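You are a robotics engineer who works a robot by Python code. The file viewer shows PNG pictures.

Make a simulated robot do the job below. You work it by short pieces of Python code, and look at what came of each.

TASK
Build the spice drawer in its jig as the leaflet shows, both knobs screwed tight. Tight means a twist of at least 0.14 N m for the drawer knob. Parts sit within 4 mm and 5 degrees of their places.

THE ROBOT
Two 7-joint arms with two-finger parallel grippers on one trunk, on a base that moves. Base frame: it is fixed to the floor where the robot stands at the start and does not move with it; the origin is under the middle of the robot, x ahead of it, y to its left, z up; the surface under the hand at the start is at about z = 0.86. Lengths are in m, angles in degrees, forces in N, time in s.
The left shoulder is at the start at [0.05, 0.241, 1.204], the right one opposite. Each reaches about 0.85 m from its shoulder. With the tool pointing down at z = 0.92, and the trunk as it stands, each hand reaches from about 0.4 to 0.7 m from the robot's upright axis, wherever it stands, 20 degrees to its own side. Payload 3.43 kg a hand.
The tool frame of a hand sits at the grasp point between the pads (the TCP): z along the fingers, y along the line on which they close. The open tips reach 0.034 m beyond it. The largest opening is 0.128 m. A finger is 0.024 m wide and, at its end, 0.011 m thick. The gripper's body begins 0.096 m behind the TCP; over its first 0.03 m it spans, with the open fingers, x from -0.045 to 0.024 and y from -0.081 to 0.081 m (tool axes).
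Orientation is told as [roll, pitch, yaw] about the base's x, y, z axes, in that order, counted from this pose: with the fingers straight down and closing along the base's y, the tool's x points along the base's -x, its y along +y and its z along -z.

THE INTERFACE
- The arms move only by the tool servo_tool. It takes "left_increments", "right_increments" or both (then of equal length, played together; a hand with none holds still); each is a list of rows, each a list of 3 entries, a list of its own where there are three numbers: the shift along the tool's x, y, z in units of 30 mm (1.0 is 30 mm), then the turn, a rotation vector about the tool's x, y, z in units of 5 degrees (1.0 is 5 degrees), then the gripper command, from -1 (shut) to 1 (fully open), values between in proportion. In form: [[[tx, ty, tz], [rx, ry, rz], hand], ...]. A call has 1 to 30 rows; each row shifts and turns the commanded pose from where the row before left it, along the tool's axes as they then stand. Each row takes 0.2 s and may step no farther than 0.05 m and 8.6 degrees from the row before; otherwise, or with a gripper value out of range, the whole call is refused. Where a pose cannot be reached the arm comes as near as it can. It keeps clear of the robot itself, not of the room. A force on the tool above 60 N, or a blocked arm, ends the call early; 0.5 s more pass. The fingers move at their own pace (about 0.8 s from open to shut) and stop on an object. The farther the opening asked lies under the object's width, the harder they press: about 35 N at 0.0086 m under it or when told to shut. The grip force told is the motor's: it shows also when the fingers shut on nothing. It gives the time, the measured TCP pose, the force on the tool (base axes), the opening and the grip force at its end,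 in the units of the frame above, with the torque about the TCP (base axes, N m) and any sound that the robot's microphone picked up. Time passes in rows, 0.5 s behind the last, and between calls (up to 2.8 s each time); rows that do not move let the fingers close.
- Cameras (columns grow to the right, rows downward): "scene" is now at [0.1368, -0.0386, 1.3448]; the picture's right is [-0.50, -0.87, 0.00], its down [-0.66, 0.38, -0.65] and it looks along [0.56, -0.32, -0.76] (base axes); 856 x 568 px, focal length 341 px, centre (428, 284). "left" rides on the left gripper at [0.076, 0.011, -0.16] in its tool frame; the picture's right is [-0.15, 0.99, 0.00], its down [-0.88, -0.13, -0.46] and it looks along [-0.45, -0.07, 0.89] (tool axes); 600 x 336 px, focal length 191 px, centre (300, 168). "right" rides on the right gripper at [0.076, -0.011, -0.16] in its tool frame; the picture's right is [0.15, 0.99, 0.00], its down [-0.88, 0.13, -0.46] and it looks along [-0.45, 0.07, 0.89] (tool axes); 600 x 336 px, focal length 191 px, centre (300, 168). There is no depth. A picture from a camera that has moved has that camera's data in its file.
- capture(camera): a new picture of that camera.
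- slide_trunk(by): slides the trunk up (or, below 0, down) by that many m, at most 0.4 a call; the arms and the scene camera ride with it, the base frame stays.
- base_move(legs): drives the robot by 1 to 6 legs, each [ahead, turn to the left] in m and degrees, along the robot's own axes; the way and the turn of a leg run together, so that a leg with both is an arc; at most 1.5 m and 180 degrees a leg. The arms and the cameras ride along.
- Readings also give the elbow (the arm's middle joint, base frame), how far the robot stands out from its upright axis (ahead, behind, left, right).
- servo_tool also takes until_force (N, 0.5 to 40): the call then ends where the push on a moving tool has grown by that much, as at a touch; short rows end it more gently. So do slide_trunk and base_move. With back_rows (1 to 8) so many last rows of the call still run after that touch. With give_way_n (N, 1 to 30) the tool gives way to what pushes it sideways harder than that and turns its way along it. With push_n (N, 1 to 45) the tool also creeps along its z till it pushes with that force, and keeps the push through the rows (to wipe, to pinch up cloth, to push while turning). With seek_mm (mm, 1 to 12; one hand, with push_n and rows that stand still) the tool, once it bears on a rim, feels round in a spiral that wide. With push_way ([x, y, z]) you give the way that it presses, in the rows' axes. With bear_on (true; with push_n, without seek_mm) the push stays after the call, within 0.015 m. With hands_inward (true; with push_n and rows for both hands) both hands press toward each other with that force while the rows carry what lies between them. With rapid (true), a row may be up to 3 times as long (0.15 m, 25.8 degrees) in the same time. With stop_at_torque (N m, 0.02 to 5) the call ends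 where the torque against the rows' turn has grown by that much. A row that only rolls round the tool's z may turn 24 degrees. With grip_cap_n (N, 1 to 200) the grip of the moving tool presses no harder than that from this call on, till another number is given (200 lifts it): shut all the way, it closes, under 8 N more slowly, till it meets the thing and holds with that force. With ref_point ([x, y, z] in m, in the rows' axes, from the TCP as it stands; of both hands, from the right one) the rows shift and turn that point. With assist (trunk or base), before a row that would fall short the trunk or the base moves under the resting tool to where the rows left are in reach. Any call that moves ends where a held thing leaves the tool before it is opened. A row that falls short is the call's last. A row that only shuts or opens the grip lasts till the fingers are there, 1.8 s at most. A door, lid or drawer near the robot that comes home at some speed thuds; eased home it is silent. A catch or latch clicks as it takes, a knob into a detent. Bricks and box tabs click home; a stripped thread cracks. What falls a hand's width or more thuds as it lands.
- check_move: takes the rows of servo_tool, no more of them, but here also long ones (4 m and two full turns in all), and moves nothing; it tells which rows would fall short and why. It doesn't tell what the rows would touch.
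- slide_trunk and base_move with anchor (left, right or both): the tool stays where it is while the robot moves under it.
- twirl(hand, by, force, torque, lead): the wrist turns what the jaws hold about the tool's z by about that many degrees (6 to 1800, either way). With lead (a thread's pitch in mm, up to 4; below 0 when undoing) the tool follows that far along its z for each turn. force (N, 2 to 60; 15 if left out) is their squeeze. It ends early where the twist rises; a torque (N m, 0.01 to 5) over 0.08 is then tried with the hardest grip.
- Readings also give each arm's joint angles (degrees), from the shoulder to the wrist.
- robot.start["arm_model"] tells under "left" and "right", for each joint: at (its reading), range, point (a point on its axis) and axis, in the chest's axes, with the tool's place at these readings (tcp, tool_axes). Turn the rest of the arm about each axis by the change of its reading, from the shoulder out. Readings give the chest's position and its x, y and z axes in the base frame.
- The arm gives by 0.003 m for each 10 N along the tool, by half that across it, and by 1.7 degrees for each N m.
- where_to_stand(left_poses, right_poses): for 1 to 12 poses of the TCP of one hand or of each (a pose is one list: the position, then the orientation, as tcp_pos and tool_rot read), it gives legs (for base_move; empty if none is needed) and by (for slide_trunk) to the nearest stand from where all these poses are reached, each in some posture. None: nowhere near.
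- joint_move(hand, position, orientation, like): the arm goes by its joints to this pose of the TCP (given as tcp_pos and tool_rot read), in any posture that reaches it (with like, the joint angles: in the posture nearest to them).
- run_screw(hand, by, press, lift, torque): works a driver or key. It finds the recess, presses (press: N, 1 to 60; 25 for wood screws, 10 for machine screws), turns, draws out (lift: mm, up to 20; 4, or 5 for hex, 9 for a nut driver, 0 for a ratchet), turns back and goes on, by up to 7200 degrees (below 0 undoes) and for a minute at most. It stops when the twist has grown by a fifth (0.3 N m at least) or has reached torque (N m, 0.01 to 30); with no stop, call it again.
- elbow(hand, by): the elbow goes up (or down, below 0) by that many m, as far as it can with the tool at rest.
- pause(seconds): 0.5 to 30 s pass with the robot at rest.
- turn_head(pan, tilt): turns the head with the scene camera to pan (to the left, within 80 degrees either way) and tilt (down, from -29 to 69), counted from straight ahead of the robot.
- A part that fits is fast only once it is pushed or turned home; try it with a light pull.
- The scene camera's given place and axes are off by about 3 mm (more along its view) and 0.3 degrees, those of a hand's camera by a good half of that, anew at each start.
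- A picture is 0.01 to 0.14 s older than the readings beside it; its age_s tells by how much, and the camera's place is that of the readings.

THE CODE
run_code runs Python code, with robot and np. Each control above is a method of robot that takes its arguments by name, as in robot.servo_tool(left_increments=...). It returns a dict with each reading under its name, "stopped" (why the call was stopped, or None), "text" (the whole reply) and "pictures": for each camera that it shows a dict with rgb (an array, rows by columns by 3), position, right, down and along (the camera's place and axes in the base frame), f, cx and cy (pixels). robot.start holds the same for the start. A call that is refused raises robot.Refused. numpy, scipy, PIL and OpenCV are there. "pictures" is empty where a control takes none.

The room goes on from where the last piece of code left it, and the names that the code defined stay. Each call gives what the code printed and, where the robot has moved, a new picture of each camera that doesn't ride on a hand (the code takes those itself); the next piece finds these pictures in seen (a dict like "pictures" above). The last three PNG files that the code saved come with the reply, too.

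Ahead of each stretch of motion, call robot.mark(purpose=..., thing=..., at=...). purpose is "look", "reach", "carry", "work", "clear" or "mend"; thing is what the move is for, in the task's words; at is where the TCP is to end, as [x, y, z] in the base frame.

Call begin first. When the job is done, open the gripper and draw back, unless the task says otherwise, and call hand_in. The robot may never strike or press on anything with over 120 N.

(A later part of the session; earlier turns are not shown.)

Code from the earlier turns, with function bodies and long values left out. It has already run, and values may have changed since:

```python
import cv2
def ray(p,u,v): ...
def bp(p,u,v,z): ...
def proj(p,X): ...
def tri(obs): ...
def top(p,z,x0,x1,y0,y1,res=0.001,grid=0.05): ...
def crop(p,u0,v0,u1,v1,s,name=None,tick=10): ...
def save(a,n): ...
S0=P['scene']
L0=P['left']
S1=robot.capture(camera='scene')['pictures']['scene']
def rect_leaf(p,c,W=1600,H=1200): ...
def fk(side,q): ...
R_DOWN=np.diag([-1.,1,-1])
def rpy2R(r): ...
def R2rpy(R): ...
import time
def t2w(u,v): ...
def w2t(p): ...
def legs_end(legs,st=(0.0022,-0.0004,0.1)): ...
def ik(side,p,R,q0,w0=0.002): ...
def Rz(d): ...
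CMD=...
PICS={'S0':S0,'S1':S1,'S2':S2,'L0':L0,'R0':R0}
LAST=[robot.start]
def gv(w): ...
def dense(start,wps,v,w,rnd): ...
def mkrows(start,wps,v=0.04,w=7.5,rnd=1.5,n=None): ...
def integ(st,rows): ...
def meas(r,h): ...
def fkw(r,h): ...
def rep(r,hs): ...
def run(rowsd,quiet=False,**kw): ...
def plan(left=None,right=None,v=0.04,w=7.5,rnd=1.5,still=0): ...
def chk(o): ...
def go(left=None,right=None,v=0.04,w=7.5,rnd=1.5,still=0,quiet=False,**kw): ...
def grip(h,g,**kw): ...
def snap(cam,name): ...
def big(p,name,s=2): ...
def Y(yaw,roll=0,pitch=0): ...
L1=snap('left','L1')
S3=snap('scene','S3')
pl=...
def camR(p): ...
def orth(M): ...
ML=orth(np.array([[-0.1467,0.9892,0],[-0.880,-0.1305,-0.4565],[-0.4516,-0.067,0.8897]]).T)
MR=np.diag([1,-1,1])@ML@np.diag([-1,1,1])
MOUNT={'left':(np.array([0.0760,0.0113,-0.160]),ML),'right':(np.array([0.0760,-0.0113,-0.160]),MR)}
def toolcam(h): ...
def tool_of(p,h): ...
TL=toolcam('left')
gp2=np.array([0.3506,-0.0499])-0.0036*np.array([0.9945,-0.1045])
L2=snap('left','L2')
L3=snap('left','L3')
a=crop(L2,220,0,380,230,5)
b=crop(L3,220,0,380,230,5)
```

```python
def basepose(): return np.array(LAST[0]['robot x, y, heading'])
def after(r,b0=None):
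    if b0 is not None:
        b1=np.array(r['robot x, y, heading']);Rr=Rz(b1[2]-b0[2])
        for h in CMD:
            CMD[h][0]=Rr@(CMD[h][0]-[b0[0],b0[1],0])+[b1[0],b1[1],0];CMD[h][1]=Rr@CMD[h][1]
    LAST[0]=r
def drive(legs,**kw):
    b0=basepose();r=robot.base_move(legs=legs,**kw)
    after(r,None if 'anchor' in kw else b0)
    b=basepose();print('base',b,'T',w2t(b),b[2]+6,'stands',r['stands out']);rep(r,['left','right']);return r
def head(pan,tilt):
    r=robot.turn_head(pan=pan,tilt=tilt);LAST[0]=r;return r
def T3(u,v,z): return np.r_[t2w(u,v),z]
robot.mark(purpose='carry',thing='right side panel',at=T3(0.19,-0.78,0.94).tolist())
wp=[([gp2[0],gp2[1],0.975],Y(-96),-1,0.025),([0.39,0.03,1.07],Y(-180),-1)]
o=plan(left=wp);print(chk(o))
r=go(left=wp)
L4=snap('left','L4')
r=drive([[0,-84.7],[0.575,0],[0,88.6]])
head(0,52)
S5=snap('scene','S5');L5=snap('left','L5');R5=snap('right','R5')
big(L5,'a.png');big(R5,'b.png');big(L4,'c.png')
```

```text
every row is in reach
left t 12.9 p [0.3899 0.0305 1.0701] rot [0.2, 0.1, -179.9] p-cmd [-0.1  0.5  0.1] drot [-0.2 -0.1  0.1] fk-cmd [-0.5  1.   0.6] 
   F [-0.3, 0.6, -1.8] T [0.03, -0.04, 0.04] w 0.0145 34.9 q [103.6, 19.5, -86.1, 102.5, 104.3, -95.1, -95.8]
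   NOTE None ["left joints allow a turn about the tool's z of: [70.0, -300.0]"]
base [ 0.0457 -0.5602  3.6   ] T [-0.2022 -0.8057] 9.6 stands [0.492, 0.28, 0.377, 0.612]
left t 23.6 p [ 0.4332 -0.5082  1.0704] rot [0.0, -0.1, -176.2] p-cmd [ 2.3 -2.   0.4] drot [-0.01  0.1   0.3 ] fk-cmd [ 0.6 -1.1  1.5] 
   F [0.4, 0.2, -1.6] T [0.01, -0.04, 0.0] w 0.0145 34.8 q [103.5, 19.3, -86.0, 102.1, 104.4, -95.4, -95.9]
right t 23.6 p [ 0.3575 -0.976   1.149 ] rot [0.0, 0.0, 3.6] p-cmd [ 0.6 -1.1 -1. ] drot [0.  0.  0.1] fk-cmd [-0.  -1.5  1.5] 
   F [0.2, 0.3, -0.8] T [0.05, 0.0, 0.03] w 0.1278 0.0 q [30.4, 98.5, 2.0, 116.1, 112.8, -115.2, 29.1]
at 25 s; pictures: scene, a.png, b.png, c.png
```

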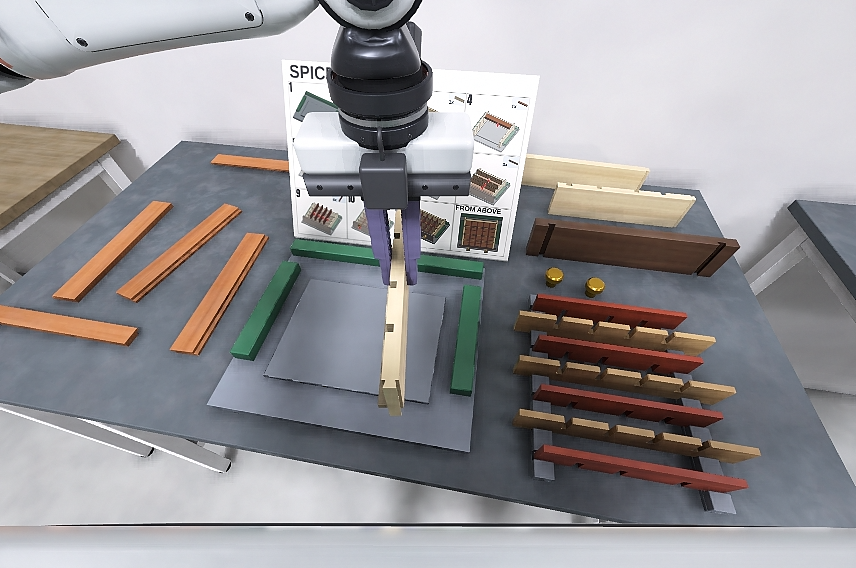

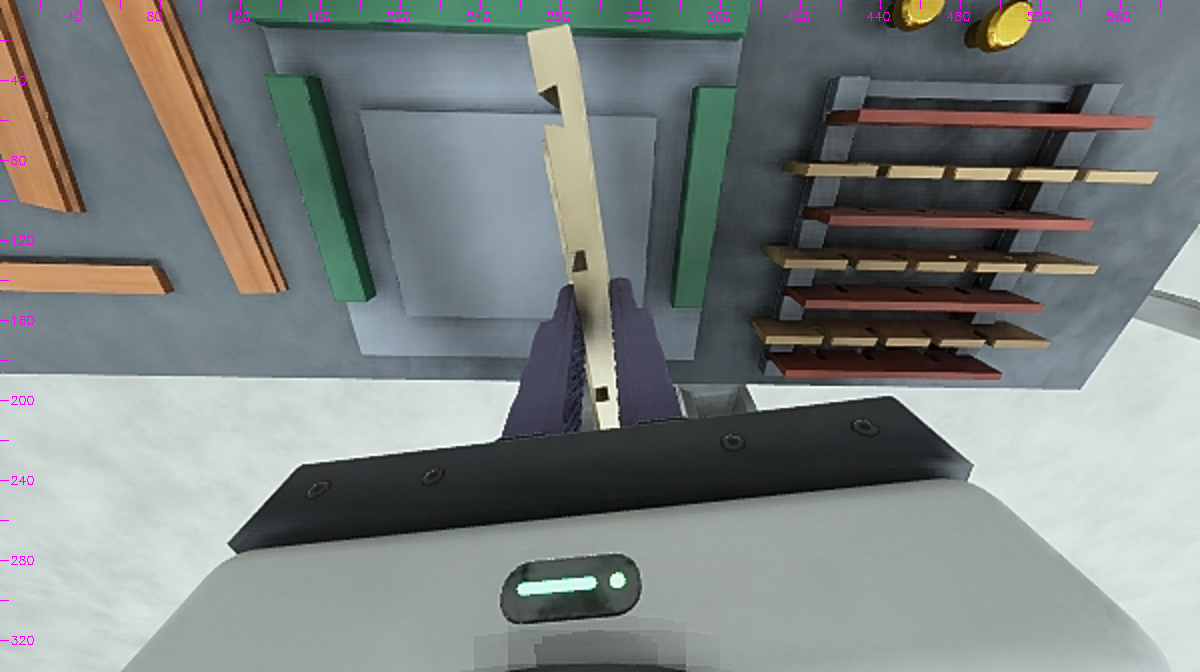

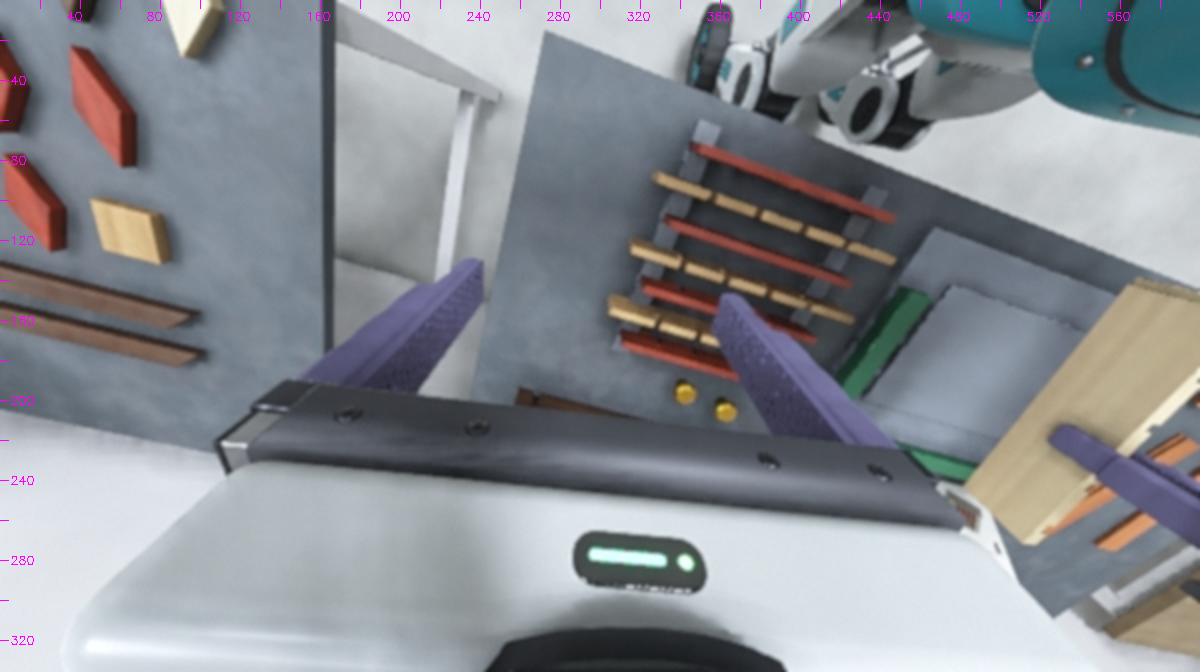

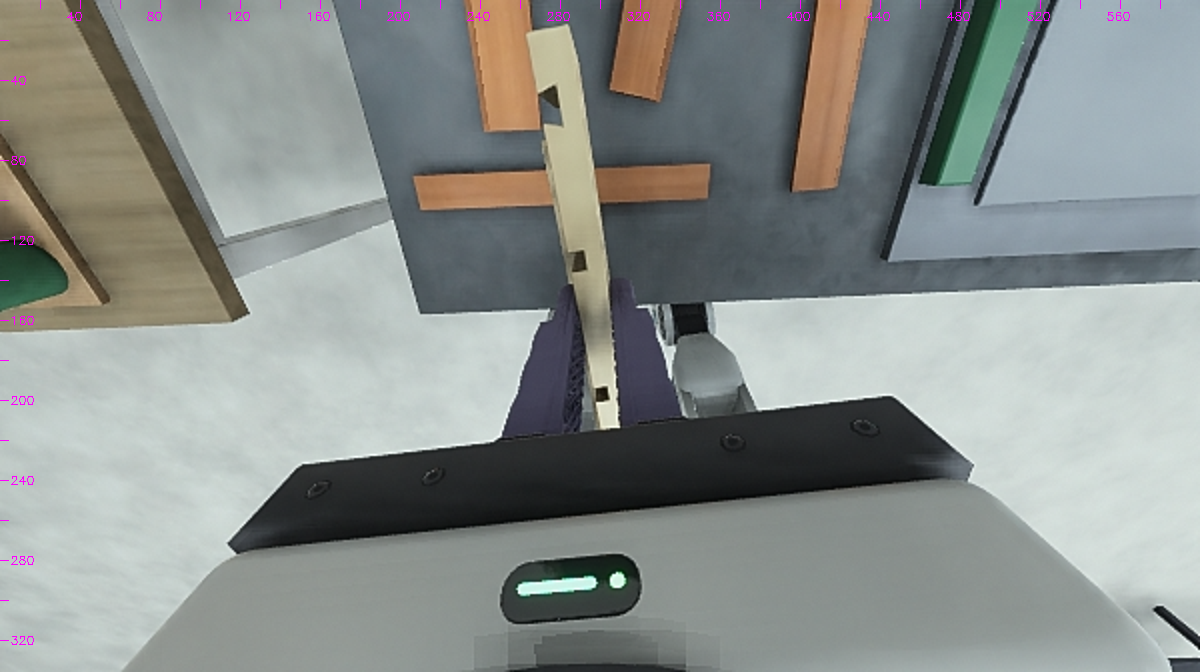

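```python
src=r'''
from scipy.ndimage import map_coordinates, gaussian_filter1d
import scipy.sparse as sps
def rv(v): 
    return cv2.Rodrigues(np.radians(np.asarray(v,float)))[0]
def Rz(d):
    a=np.radians(d);c,s=np.cos(a),np.sin(a);return np.array([[c,-s,0],[s,c,0],[0,0,1.]])
def earclip(P2):
    idx=list(range(len(P2)));P2=np.array(P2,float)
    cr=lambda a,b:a[0]*b[1]-a[1]*b[0]
    if sum(cr(P2[i],P2[(i+1)%len(P2)]) for i in idx)<0: idx=idx[::-1]
    T=[];g=0
    while len(idx)>3 and g<500:
        g+=1
        for k in range(len(idx)):
            a,b,c=idx[k-1],idx[k],idx[(k+1)%len(idx)]
            if cr(P2[b]-P2[a],P2[c]-P2[b])<=1e-12: continue
            if any(cr(P2[b]-P2[a],P2[j]-P2[a])>=-1e-13 and cr(P2[c]-P2[b],P2[j]-P2[b])>=-1e-13 and cr(P2[a]-P2[c],P2[j]-P2[c])>=-1e-13 for j in idx if j not in(a,b,c)): continue
            T.append((a,b,c));idx.pop(k);break
        else: break
    T+=[(idx[0],idx[i],idx[i+1]) for i in range(1,len(idx)-1)];return T
def prism(poly,a,b,ax=2):
    poly=np.asarray(poly,float);k=len(poly)
    V=np.r_[np.c_[poly,np.full(k,a)],np.c_[poly,np.full(k,b)]]
    if ax==0: V=V[:,[2,0,1]]
    if ax==1: V=V[:,[0,2,1]]
    return V,poly
def box(x0,x1,y0,y1,z0,z1): return prism([(x0,y0),(x1,y0),(x1,y1),(x0,y1)],z0,z1)
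def topo(prs):
    E=[];T=[];o=0
    for V,poly in prs:
        k=len(poly)
        for i in range(k):
            j=(i+1)%k;E+=[(o+i,o+j),(o+k+i,o+k+j),(o+i,o+k+i)];T+=[(o+i,o+j,o+k+j),(o+i,o+k+j,o+k+i)]
        for t in earclip(poly): T+=[tuple(o+x for x in t),tuple(o+k+x for x in t)]
        o+=2*k
    return np.array(E),np.array(T)
PV=globals().get('PV',{});PRI=globals().get('PRI',{})
def par(n,v,s,force=False):
    if n not in PV or force: PV[n]=float(v);PRI[n]=(float(v),s)
def pose6(n,v,s,force=False):
    for k,a,b in zip(('x','y','z','rx','ry','rz'),v,s): par(n+'.'+k,a,b,force)
def get6(Q,n): return np.array([Q[n+'.x'],Q[n+'.y'],Q[n+'.z']]),Rz(Q[n+'.rz'])@rv([Q[n+'.rx'],Q[n+'.ry'],0])
for c,s in(('scene',(0.003,0.003,0.005,.3,.3,.3)),('left',(0.002,0.002,0.003,.2,.2,.2)),('right',(0.002,0.002,0.003,.2,.2,.2))):
    pose6('m_'+c,[0]*6,s);par('m_'+c+'.f',1,0.002)
STATE=globals().get('STATE',{})
def skey(p,h): return 'st_%s_%.1f'%(h,p['rd']['time'])
def state(p,h):
    k=skey(p,h)
    if k not in STATE:
        est=[meas(p['rd'],h)]
        for q in PICS.values():
            if q['cam']==h and q['rd']['time']==p['rd']['time']: est.append(tool_of(q,h));break
        pf,Rf=fkw(p['rd'],h)
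        STATE[k]=(np.mean([e[0] for e in est],0),orth(sum(e[1] for e in est)))
        pose6(k,[0]*6,[.0005]*3+[.06]*3)
    return k
def toolpose(Q,p,h):
    k=state(p,h);t,R=STATE[k];dt,dR=get6(Q,k);return t+dt,dR@R
def cam(p,Q=None):
    Q=Q or PV;c=p['cam']
    if c=='scene': t,R=p['position'],p.setdefault('Ro',orth(camR(p)))
    else:
        tt,Rt=toolpose(Q,p,c);t=tt+Rt@MOUNT[c][0];R=Rt@MOUNT[c][1]
    dt,dR=get6(Q,'m_'+c);t=t+R@dt;R=R@dR
    return dict(position=t,right=R[:,0],down=R[:,1],along=R[:,2],f=p['f']*Q['m_'+c+'.f'],cx=p['cx'],cy=p['cy'],rgb=p['rgb'])
SHAPE=globals().get('SHAPE',{})
def inst_pose(Q,p,pose):
    t,R=np.zeros(3),np.eye(3)
    for n in pose.split('/'):
        t2,R2=toolpose(Q,p,n) if n in('left','right') else get6(Q,n)
        t=t+R@t2;R=R@R2
    return t,R
def verts(Q,p,inst):
    t,R=inst_pose(Q,p,inst[1]);return np.concatenate([v for v,_ in SHAPE[inst[0]](Q)])@R.T+t
def hand_occ(p):
    out=[];caps=[]
    for h in('left','right'):
        t,R=toolpose(PV,p,h);w=p['rd'][h+'_grip_width']/2
        prs=[]
        for s in(1,-1): prs+=[box(-.015,.015,s*(w+.0005),s*(w+.014),-.01,.037),box(-.018,.016,s*(w+.0005),s*(w+.024),-.1,.004)]
        prs+=[box(-.048,.027,-.084,.084,-.15,-.094)]
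        if p['cam']!=h:
            prs+=[box(-.075,.045,-.045,.045,-.25,-.1),box(0,.1,-.035,.035,-.19,-.14)]
            _,_,_,pt=fk(h,p['rd'][h+'_joint angles']);pt=pt@Rz(p['rd']['robot x, y, heading'][2]).T+p['rd']['chest position']
            caps+=[(pt[1],pt[3],.075),(pt[3],pt[5],.058)]
        out.append((np.concatenate([v for v,_ in prs])@R.T+t)[topo(prs)[1]])
    return np.concatenate(out),caps
def hidden(o,X,TR,eps=0.0006):
    D=X-o;L=np.linalg.norm(D,axis=1);D=D/L[:,None];e1=TR[:,1]-TR[:,0];e2=TR[:,2]-TR[:,0];s=o-TR[:,0]
    n=np.cross(e1,e2);det=-D@n.T;det[np.abs(det)<1e-14]=1e-14
    u=(D@np.cross(e2,s).T)/det;v=(D@np.cross(s,e1).T)/det;t=((s*n).sum(1))[None]/det
    return ((u>1e-4)&(v>1e-4)&(u+v<=1+1e-9)&(t>0.01)&(t<L[:,None]-eps)).any(1)|((u>=0)&(v>=0)&(u+v<=1)&(t>0.01)&(t<L[:,None]-0.004)).any(1)
def caphid(o,X,caps):
    D=X-o;L=np.linalg.norm(D,axis=1);D=D/L[:,None];hid=np.zeros(len(X),bool)
    for a,b,r in caps:
        for s in np.linspace(0,1,10):
            c=a+s*(b-a)-o;t=D@c;hid|=(t>0)&(t<L)&(c@c-t*t<r*r)
    return hid
def samples(p,insts,step=2.5):
    C=cam(p);H,W=p['rgb'].shape[:2];TR,caps=hand_occ(p);TR=[TR];S=[]
    for ii,inst in enumerate(insts):
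        E,T=topo(SHAPE[inst[0]](PV));V=verts(PV,p,inst);TR.append(V[T])
        if len(inst)>2: continue
        for a,b in E:
            if min((V[a]-C['position'])@C['along'],(V[b]-C['position'])@C['along'])<0.02: 
                n=150
            else: n=int(min(np.linalg.norm(proj(C,V[a])-proj(C,V[b]))/step,300))
            if n<1: continue
            s=(np.arange(n)+.5)/n;X=V[a]+s[:,None]*(V[b]-V[a]);X2=X+1e-4*(V[b]-V[a])
            uv=proj(C,X);d=proj(C,X2)-uv;d/=np.linalg.norm(d,axis=1)[:,None]+1e-12
            ok=((X-C['position'])@C['along']>0.03)&(uv[:,0]>3)&(uv[:,0]<W-3)&(uv[:,1]>3)&(uv[:,1]<H-3)
            S.append(np.c_[np.full(n,ii),np.full(n,a),np.full(n,b),s,X,uv,-d[:,1],d[:,0]][ok])
    S=np.concatenate(S) if S else np.zeros((0,11));TR=np.concatenate(TR)
    if len(S)==0: return S
    S=S[~(hidden(C['position'],S[:,4:7],TR)|caphid(C['position'],S[:,4:7],caps))]
    for poly in p.get('mask',[]):
        S=S[[cv2.pointPolygonTest(np.float32(poly),(float(a),float(b)),False)<0 for a,b in S[:,7:9]]]
    return S
def measure(p,insts,rad,thr=5):
    S=samples(p,insts)
    if len(S)==0: return np.zeros((0,14))
    sep=3.6 if p['cam']=='right' else 2.4
    uv=S[:,7:9];nn=S[:,9:11];D=uv[None]-uv[:,None];dn=np.abs((D*nn[:,None]).sum(2));dt=np.abs(D[...,0]*nn[:,None,1]-D[...,1]*nn[:,None,0])
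    eid=S[:,0]*1e6+S[:,1]*1e3+S[:,2];oth=eid[None]!=eid[:,None]
    near=np.where(oth&(dt<1.5)&(dn>0.25),dn,99).min(1)
    keep=near>sep;S=S[keep];near=near[keep];uv=S[:,7:9];nn=S[:,9:11];tt=np.c_[nn[:,1],-nn[:,0]]
    if len(S)==0: return np.zeros((0,14))
    o=np.arange(-rad-3,rad+3.01,0.25);img=p['rgb'].astype(np.float32);pr=0
    for k in(-1,0,1):
        xy=uv[:,None]+o[None,:,None]*nn[:,None]+k*0.9*tt[:,None]-0.5
        pr=pr+np.stack([map_coordinates(img[...,c],[xy[...,1],xy[...,0]],order=1,mode='nearest') for c in range(3)],-1)/3
    g=gaussian_filter1d(pr,3.2 if p['cam']=='right' else 2.2,axis=1,order=1)*4
    ly=g@np.array([.3,.59,.11]);g=np.sqrt(ly**2+0.35*((g-ly[...,None])**2).mean(2))
    pk=np.zeros_like(g,bool);pk[:,1:-1]=(g[:,1:-1]>=g[:,:-2])&(g[:,1:-1]>g[:,2:])
    sc=np.where(pk&(np.abs(o)[None]<=np.minimum(rad,near*0.5)[:,None]),g*np.exp(-0.5*(o/rad)**2)[None],0);j=sc.argmax(1);i=np.arange(len(S))
    ok=sc[i,j]>thr;j=np.clip(j,1,len(o)-2);a,b,c=g[i,j-1],g[i,j],g[i,j+1];off=o[j]+0.25*np.clip(0.5*(a-c)/(a-2*b+c-1e-9),-1,1)
    m=uv+off[:,None]*nn
    cnt={e:n for e,n in zip(*np.unique(eid[keep][ok],return_counts=True))}
    w=np.array([1/np.sqrt(1+cnt.get(e,1)/6.) for e in eid[keep]])*np.minimum(1,b/12)/(0.5 if p['cam']=='right' else 0.3)
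    return np.c_[S,m,w][ok]
class Trk(dict):
    def __init__(s,d): dict.__init__(s,d);s.used=set()
    def __getitem__(s,k): s.used.add(k);return dict.__getitem__(s,k)
def resid(Q,p,insts,M):
    C=cam(p,Q);r=np.zeros(len(M))
    for ii,inst in enumerate(insts):
        k=M[:,0]==ii
        if not k.any(): continue
        V=verts(Q,p,inst);m=M[k];A=V[m[:,1].astype(int)];B=V[m[:,2].astype(int)]
        n=np.cross(A-C['position'],B-C['position']);nr=n@C['right'];nd=n@C['down'];na=n@C['along']
        r[k]=(nr*(m[:,11]-C['cx'])+nd*(m[:,12]-C['cy'])+na*C['f'])/np.sqrt(nr**2+nd**2)
    return r
VIEW=globals().get('VIEW',{});EXTRA=globals().get('EXTRA',[]);COV={}
def fit(views,free=None,rads=(5,3,2,1.5),verbose=True):
    for n in views:
        for h in('left','right'): state(PICS[n],h)
    for rad in rads:
        Ms={n:measure(PICS[n],VIEW[n],rad) for n in views};use={}
        blocks={n:(lambda Q,n=n:resid(Q,PICS[n],VIEW[n],Ms[n])) for n in views if len(Ms[n])}
        for i,f in enumerate(EXTRA): blocks[i]=f
        for n,f in blocks.items():
            Q=Trk(PV);f(Q);use[n]=[k for k in Q.used if PRI[k][1]>0 and (free is None or k.startswith(tuple(free)))]
        names=sorted(set(sum(use.values(),[])));ix={k:i for i,k in enumerate(names)}
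        sg=np.array([PRI[k][1] for k in names]);mu=np.array([PRI[k][0] for k in names])
        for it in range(3):
            x=np.array([PV[k] for k in names]);Hh=np.eye(len(names));b=-(x-mu)/sg
            for n,f in blocks.items():
                if not use[n]: continue
                r=np.atleast_1d(f(PV));J=np.zeros((len(r),len(use[n])))
                for j,k in enumerate(use[n]):
                    v=PV[k];h=1e-3*min(PRI[k][1],1.0 if '.r' in k else 0.01);PV[k]=v+h;J[:,j]=(f(PV)-r)/h*PRI[k][1];PV[k]=v
                w=Ms[n][:,13]**2/(1+(r/(0.3*rad))**2) if n in Ms else np.ones(len(r))
                ii=[ix[k] for k in use[n]];Hh[np.ix_(ii,ii)]+=J.T@(J*w[:,None]);b[ii]-=J.T@(w*r)
            dx=np.linalg.solve(Hh,b)*sg
            for k,d in zip(names,dx): PV[k]+=d
    sd=np.sqrt(np.diag(np.linalg.inv(Hh)))*sg
    COV.update(zip(names,sd))
    if verbose: print('fit:',' '.join('%s:%d/%.2f'%(n,len(Ms[n]),1.48*np.median(np.abs(blocks[n](PV)))) for n in views if len(Ms[n])))
    return Ms
def show(*pre):
    for q in pre:
        print(q,' '.join(('%s=%.2f(%.2f)'%(k[len(q):],PV[k],COV.get(k,0)) if k.split('.')[-1] in('rx','ry','rz') else '%s=%.1f(%.1f)'%(k[len(q):],PV[k]*1e3,COV.get(k,0)*1e3)) for k in PV if k.startswith(q)))
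def overlay(n,box_=None,s=3,name=None,insts=None,tick=10):
    p=PICS[n];H,W=p['rgb'].shape[:2];u0,v0,u1,v1=box_ or (0,0,W,H)
    im=crop(p,u0,v0,u1,v1,s,tick=tick);S=samples(p,insts or VIEW[n],step=max(0.7,6/s))
    for u,v in S[:,7:9]: cv2.circle(im,(int((u-u0)*s*16-8),int((v-v0)*s*16-8)),14,(255,0,0),-1,cv2.LINE_AA,4)
    if name: save(im,name)
    return im
'''
open('ba.py','w').write(src);exec(src)
for n,c,rd in(('S0','scene',robot.start),('S1','scene',robot.start),('S2','scene',robot.start),('L0','left',robot.start),('R0','right',robot.start)):
    PICS[n]['cam']=c;PICS[n]['rd']={k:v for k,v in rd.items() if k not in('pictures','text','arm_model')}
S1['mask']=[[(225,568),(330,430),(400,365),(440,350),(560,350),(560,100),(856,100),(856,568)]]
S0['mask']=[[(280,568),(380,485),(500,405),(660,320),(760,290),(856,285),(856,568)]]
S5['mask']=[[(0,520),(856,520),(856,568),(0,568)]]
for uv in [(265,38),(283,69),(298,37),(306,68),(341,26),(345,44),(368,44),(359,38),(272,38),(158,38),(132,38),(180,54.5),(328,59),(202,158),(336,153),(168,150),(130,14),(372,20),(180,177),(346,179)][5:]:
    print(uv,w2t(bp(L5,*uv,0.892)),w2t(bp(L5,*uv,0.873)))
crop(S5,195,225,500,460,5,'a.png');crop(L5,110,0,390,200,5,'b.png')
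```

```text
(345, 44) [ 0.2889 -0.7791] [ 0.2909 -0.7829]
(368, 44) [ 0.2897 -0.8136] [ 0.2918 -0.8193]
(359, 38) [ 0.2969 -0.7989] [ 0.2993 -0.8037]
(272, 38) [ 0.2939 -0.6702] [ 0.2962 -0.6678]
(158, 38) [ 0.29   -0.5017] [ 0.2921 -0.4899]
(132, 38) [ 0.2892 -0.4632] [ 0.2912 -0.4493]
(180, 54.5) [ 0.2696 -0.5286] [ 0.2706 -0.5183]
(328, 59) [ 0.2688 -0.7554] [ 0.2697 -0.7579]
(202, 158) [ 0.0962 -0.5255] [ 0.0875 -0.5151]
(336, 153) [ 0.1126 -0.7849] [ 0.1047 -0.789 ]
(168, 150) [ 0.1116 -0.4644] [ 0.1036 -0.4505]
(130, 14) [ 0.3176 -0.4711] [ 0.3212 -0.4576]
(372, 20) [ 0.3186 -0.8139] [ 0.3223 -0.8196]
(180, 177) [ 0.0525 -0.4716] [ 0.0412 -0.4581]
(346, 179) [ 0.0553 -0.8118] [ 0.0443 -0.8173]
at 25 s; pictures: a.png, b.png
```

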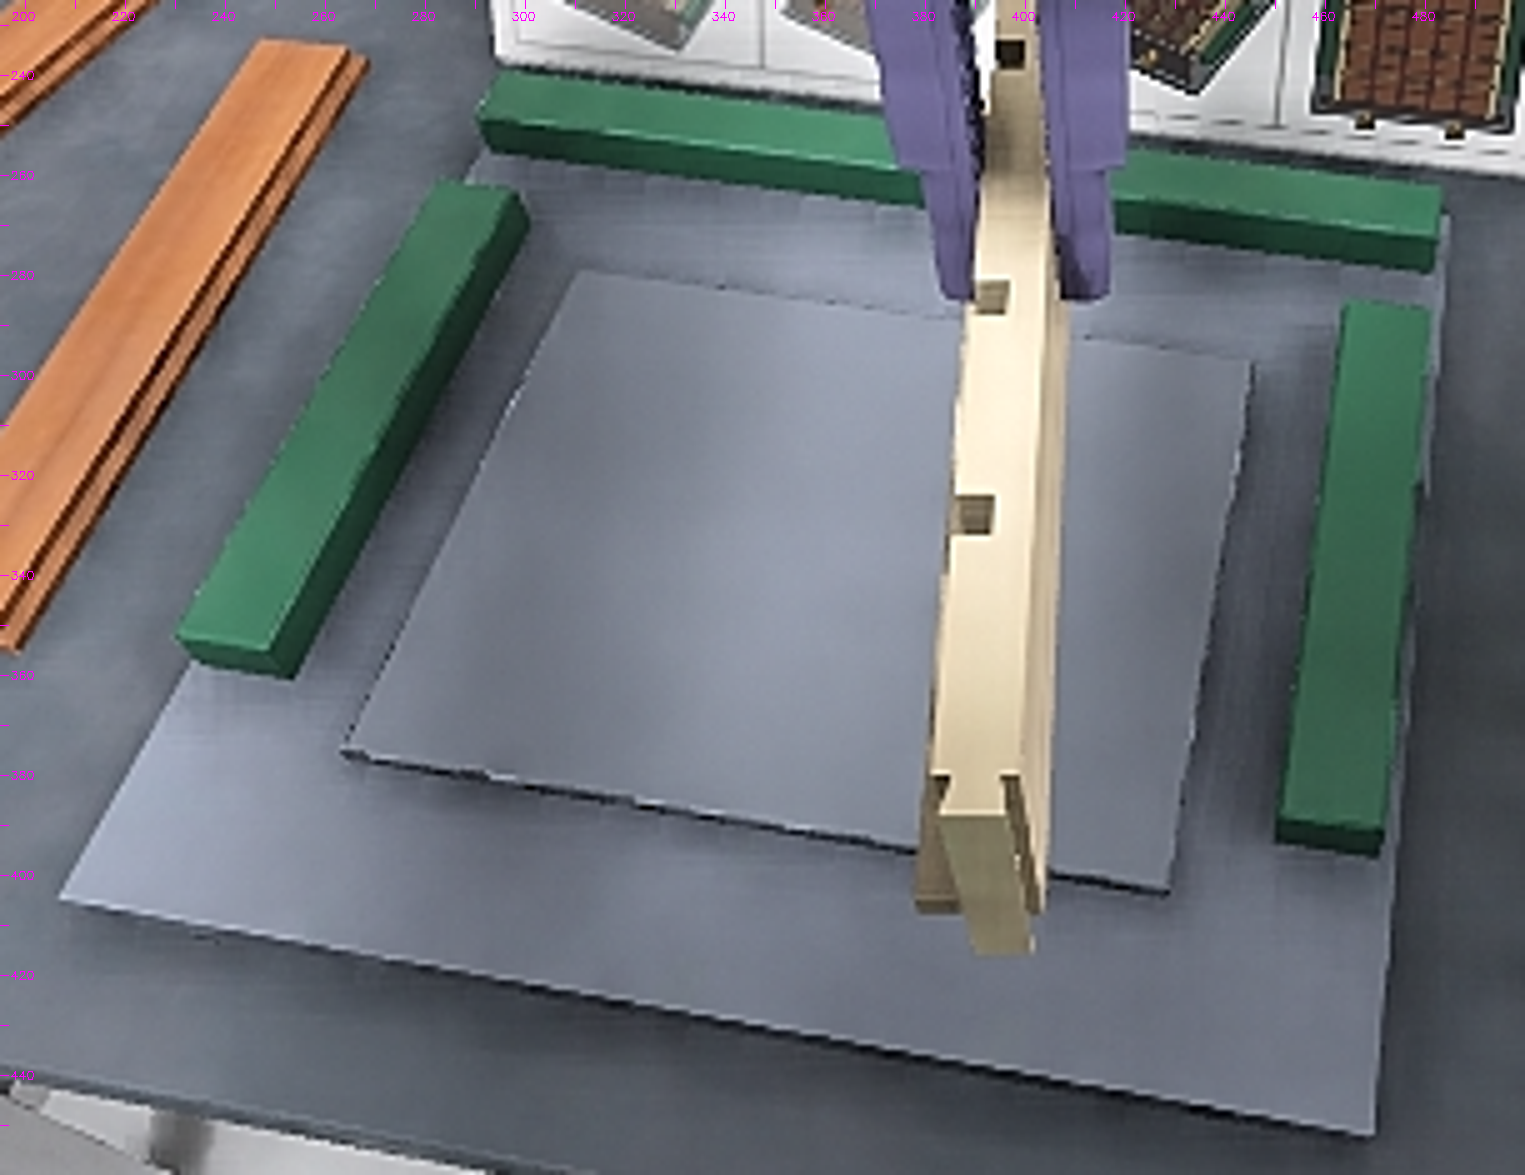

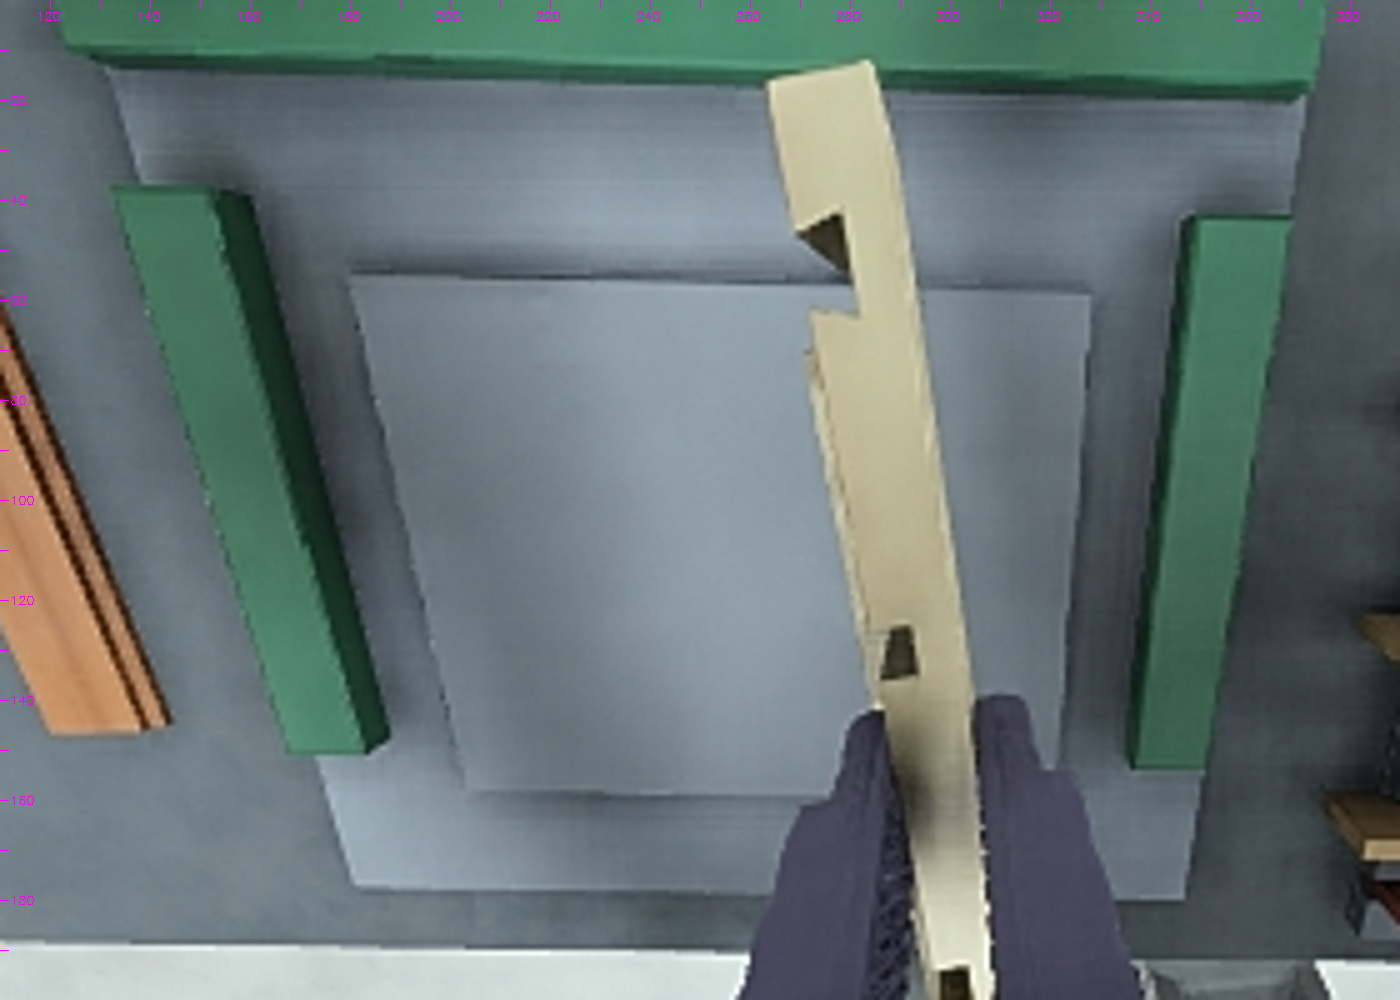

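```python
j0=t2w(0.322,-0.638)
pose6('J',[j0[0],j0[1],0.870,0,0,-6.0],[.01,.01,.01,0,0,1],True)
for k,v in dict(pf=.28,pb=.03,pw=.181,pt=.006,qf=.235,qb=.052,qw=.1195,qt=.005,rh=.018,rt=.025,bw=.176,sf=.21,sb=.032,si=.148).items(): par('j.'+k,v,.005,True)
for k,v in dict(f=-.322,b=.358,l=.64,r=-.63,t=.025).items(): par('tb.'+k,v,.02,True)
pose6('TB',[0,0,0,0,0,0],[0,0,0,0,0,.5],True)
SHAPE['jig']=lambda Q:[box(-Q['j.pf'],Q['j.pb'],-Q['j.pw'],Q['j.pw'],-Q['j.pt'],0),box(-Q['j.qf'],-Q['j.qb'],-Q['j.qw'],Q['j.qw'],0,Q['j.qt']),
  box(0,Q['j.rt'],-Q['j.bw'],Q['j.bw'],0,Q['j.rh']),box(-Q['j.sf'],-Q['j.sb'],Q['j.si'],Q['j.si']+Q['j.rt'],0,Q['j.rh']),box(-Q['j.sf'],-Q['j.sb'],-Q['j.si']-Q['j.rt'],-Q['j.si'],0,Q['j.rh'])]
SHAPE['table']=lambda Q:[box(Q['tb.f'],Q['tb.b'],Q['tb.r'],Q['tb.l'],-Q['j.pt']-Q['tb.t'],-Q['j.pt'])]
for k,v in dict(t=.0152,H=.067,L=.248,tl=.007,tn=.008,tt=.012,d0=.0225,dm=.0095,db=.0127,dd=.0075,g1=.079,g2=.149,g3=.199,gw=.0085,gd=.008,lb=.03,lw=.011,lh=.006).items(): par('s.'+k,v,.004 if k in('H','L') else .002,True)
def side_shape(Q,sg):
    t=Q['s.t'];L=Q['s.L'];d=-Q['s.d0']
    poly=[(0,0),(0,t),(d+Q['s.dm']/2,t),(d+Q['s.db']/2,t-Q['s.dd']),(d-Q['s.db']/2,t-Q['s.dd']),(d-Q['s.dm']/2,t)]
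    for g in('g1','g2','g3'):
        c=-Q['s.'+g];w=Q['s.gw']/2;poly+=[(c+w,t),(c+w,t-Q['s.gd']),(c-w,t-Q['s.gd']),(c-w,t)]
    poly+=[(-L,t),(-L,t/2+Q['s.tn']/2),(-L-Q['s.tl'],t/2+Q['s.tt']/2),(-L-Q['s.tl'],t/2-Q['s.tt']/2),(-L,t/2-Q['s.tn']/2),(-L,0)]
    poly=np.array(poly)-[0,t/2];poly[:,1]*=sg
    return [prism(poly,0,Q['s.H']),box(-L,-Q['s.lb'],sg*t/2,sg*(t/2+Q['s.lw']),0,Q['s.lh'])]
SHAPE['sideR']=lambda Q:side_shape(Q,1);SHAPE['sideL']=lambda Q:side_shape(Q,-1)
# a frame on the bench top, and an upright frame for the tool
def inst_pose(Q,p,pose):
    t,R=np.zeros(3),np.eye(3)
    for n in pose.split('/'):
        if n in('left','right'): t2,R2=toolpose(Q,p,n);R2=R2@R_DOWN
        elif n=='top': t2,R2=np.array([0,0,Q['J.z']-Q['j.pt']]),np.eye(3)
        else: t2,R2=get6(Q,n)
        t=t+R@t2;R=R@R2
    return t,R
pose6('sR0',[0.3585,0.062,0,0,0,84],[.005,.005,0,0,0,1],True)
pose6('sRh',[-0.112,0,-0.066,0,0,180],[.004,.0003,.004,.15,.5,.15],True)
BASE=[('jig','J'),('table','J/TB')]
for n in('S0','S1','S2','S3','L0','R0','L1','L2'): VIEW[n]=BASE+[('sideR','top/sR0')]
for n in('S4','L3','L4','L5','S5','R5'): VIEW[n]=BASE+[('sideR','left/sRh')]
S3['mask']=[]
t0=time.time();Ms=fit(list(VIEW),rads=(6,4,3,2,1.5));print(time.time()-t0)
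show('m_scene','m_left','m_right','J.','j.','tb.','TB','s.','sR0','sRh')
overlay('S5',(195,225,500,460),5,'a.png');overlay('L5',(110,0,390,200),5,'b.png');overlay('R5',(240,0,600,300),4,'c.png')
```

```text
fit: S0:1736/0.22 S1:1057/0.24 S2:1741/0.24 S3:1404/0.23 L0:422/0.25 R0:167/0.39 L1:151/0.14 L2:142/0.19 S4:1371/0.25 L3:142/0.20 L4:791/0.18 L5:928/0.25 S5:1457/0.23 R5:328/0.42
55.956666707992554
m_scene .x=0.7(0.1) .y=0.9(0.4) .z=-1.8(0.5) .rx=0.14(0.02) .ry=-0.02(0.01) .rz=-0.05(0.01) .f=1000.0(0.7)
m_left .x=0.3(0.2) .y=-0.9(0.4) .z=-2.3(0.5) .rx=0.11(0.05) .ry=0.19(0.04) .rz=0.03(0.03) .f=999.3(1.0)
m_right .x=1.3(0.7) .y=1.7(0.8) .z=-1.7(0.9) .rx=0.18(0.09) .ry=-0.07(0.06) .rz=-0.00(0.06) .f=999.3(1.6)
J. x=586.6(0.1) y=-449.7(0.1) z=873.8(0.4) rx=0.00(0.00) ry=0.00(0.00) rz=-5.85(0.02)
j. pf=280.8(0.1) pb=30.0(5.0) pw=179.8(0.1) pt=12.2(0.2) qf=230.6(0.2) qb=51.9(0.2) qw=118.7(0.1) qt=6.2(0.1) rh=20.6(0.1) rt=28.0(0.1) bw=174.6(0.1) sf=210.4(0.1) sb=30.5(0.2) si=146.4(0.1)
tb. f=-320.5(0.1) b=357.7(0.4) l=649.3(0.2) r=-648.5(0.3) t=23.8(0.3)
TB .x=0.0(0.0) .y=0.0(0.0) .z=0.0(0.0) .rx=0.00(0.00) .ry=0.00(0.00) .rz=-0.01(0.02)
s. t=14.7(0.1) H=69.7(0.2) L=249.3(0.2) tl=7.0(0.1) tn=7.8(0.7) tt=11.8(0.2) d0=22.4(0.1) dm=9.4(0.2) db=13.4(0.3) dd=7.2(0.1) g1=79.8(0.1) g2=149.9(0.2) g3=199.9(0.1) gw=9.0(0.1) gd=7.2(0.1) lb=30.6(0.2) lw=10.5(0.1) lh=6.4(0.3)
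sR0 .x=359.0(0.1) .y=64.0(0.1) .z=0.0(0.0) .rx=0.00(0.00) .ry=0.00(0.00) .rz=84.08(0.03)
sRh .x=-113.3(0.3) .y=-0.1(0.2) .z=-68.4(0.6) .rx=-0.08(0.07) .ry=0.17(0.10) .rz=180.09(0.04)
at 25 s; pictures: a.png, b.png, c.png
```

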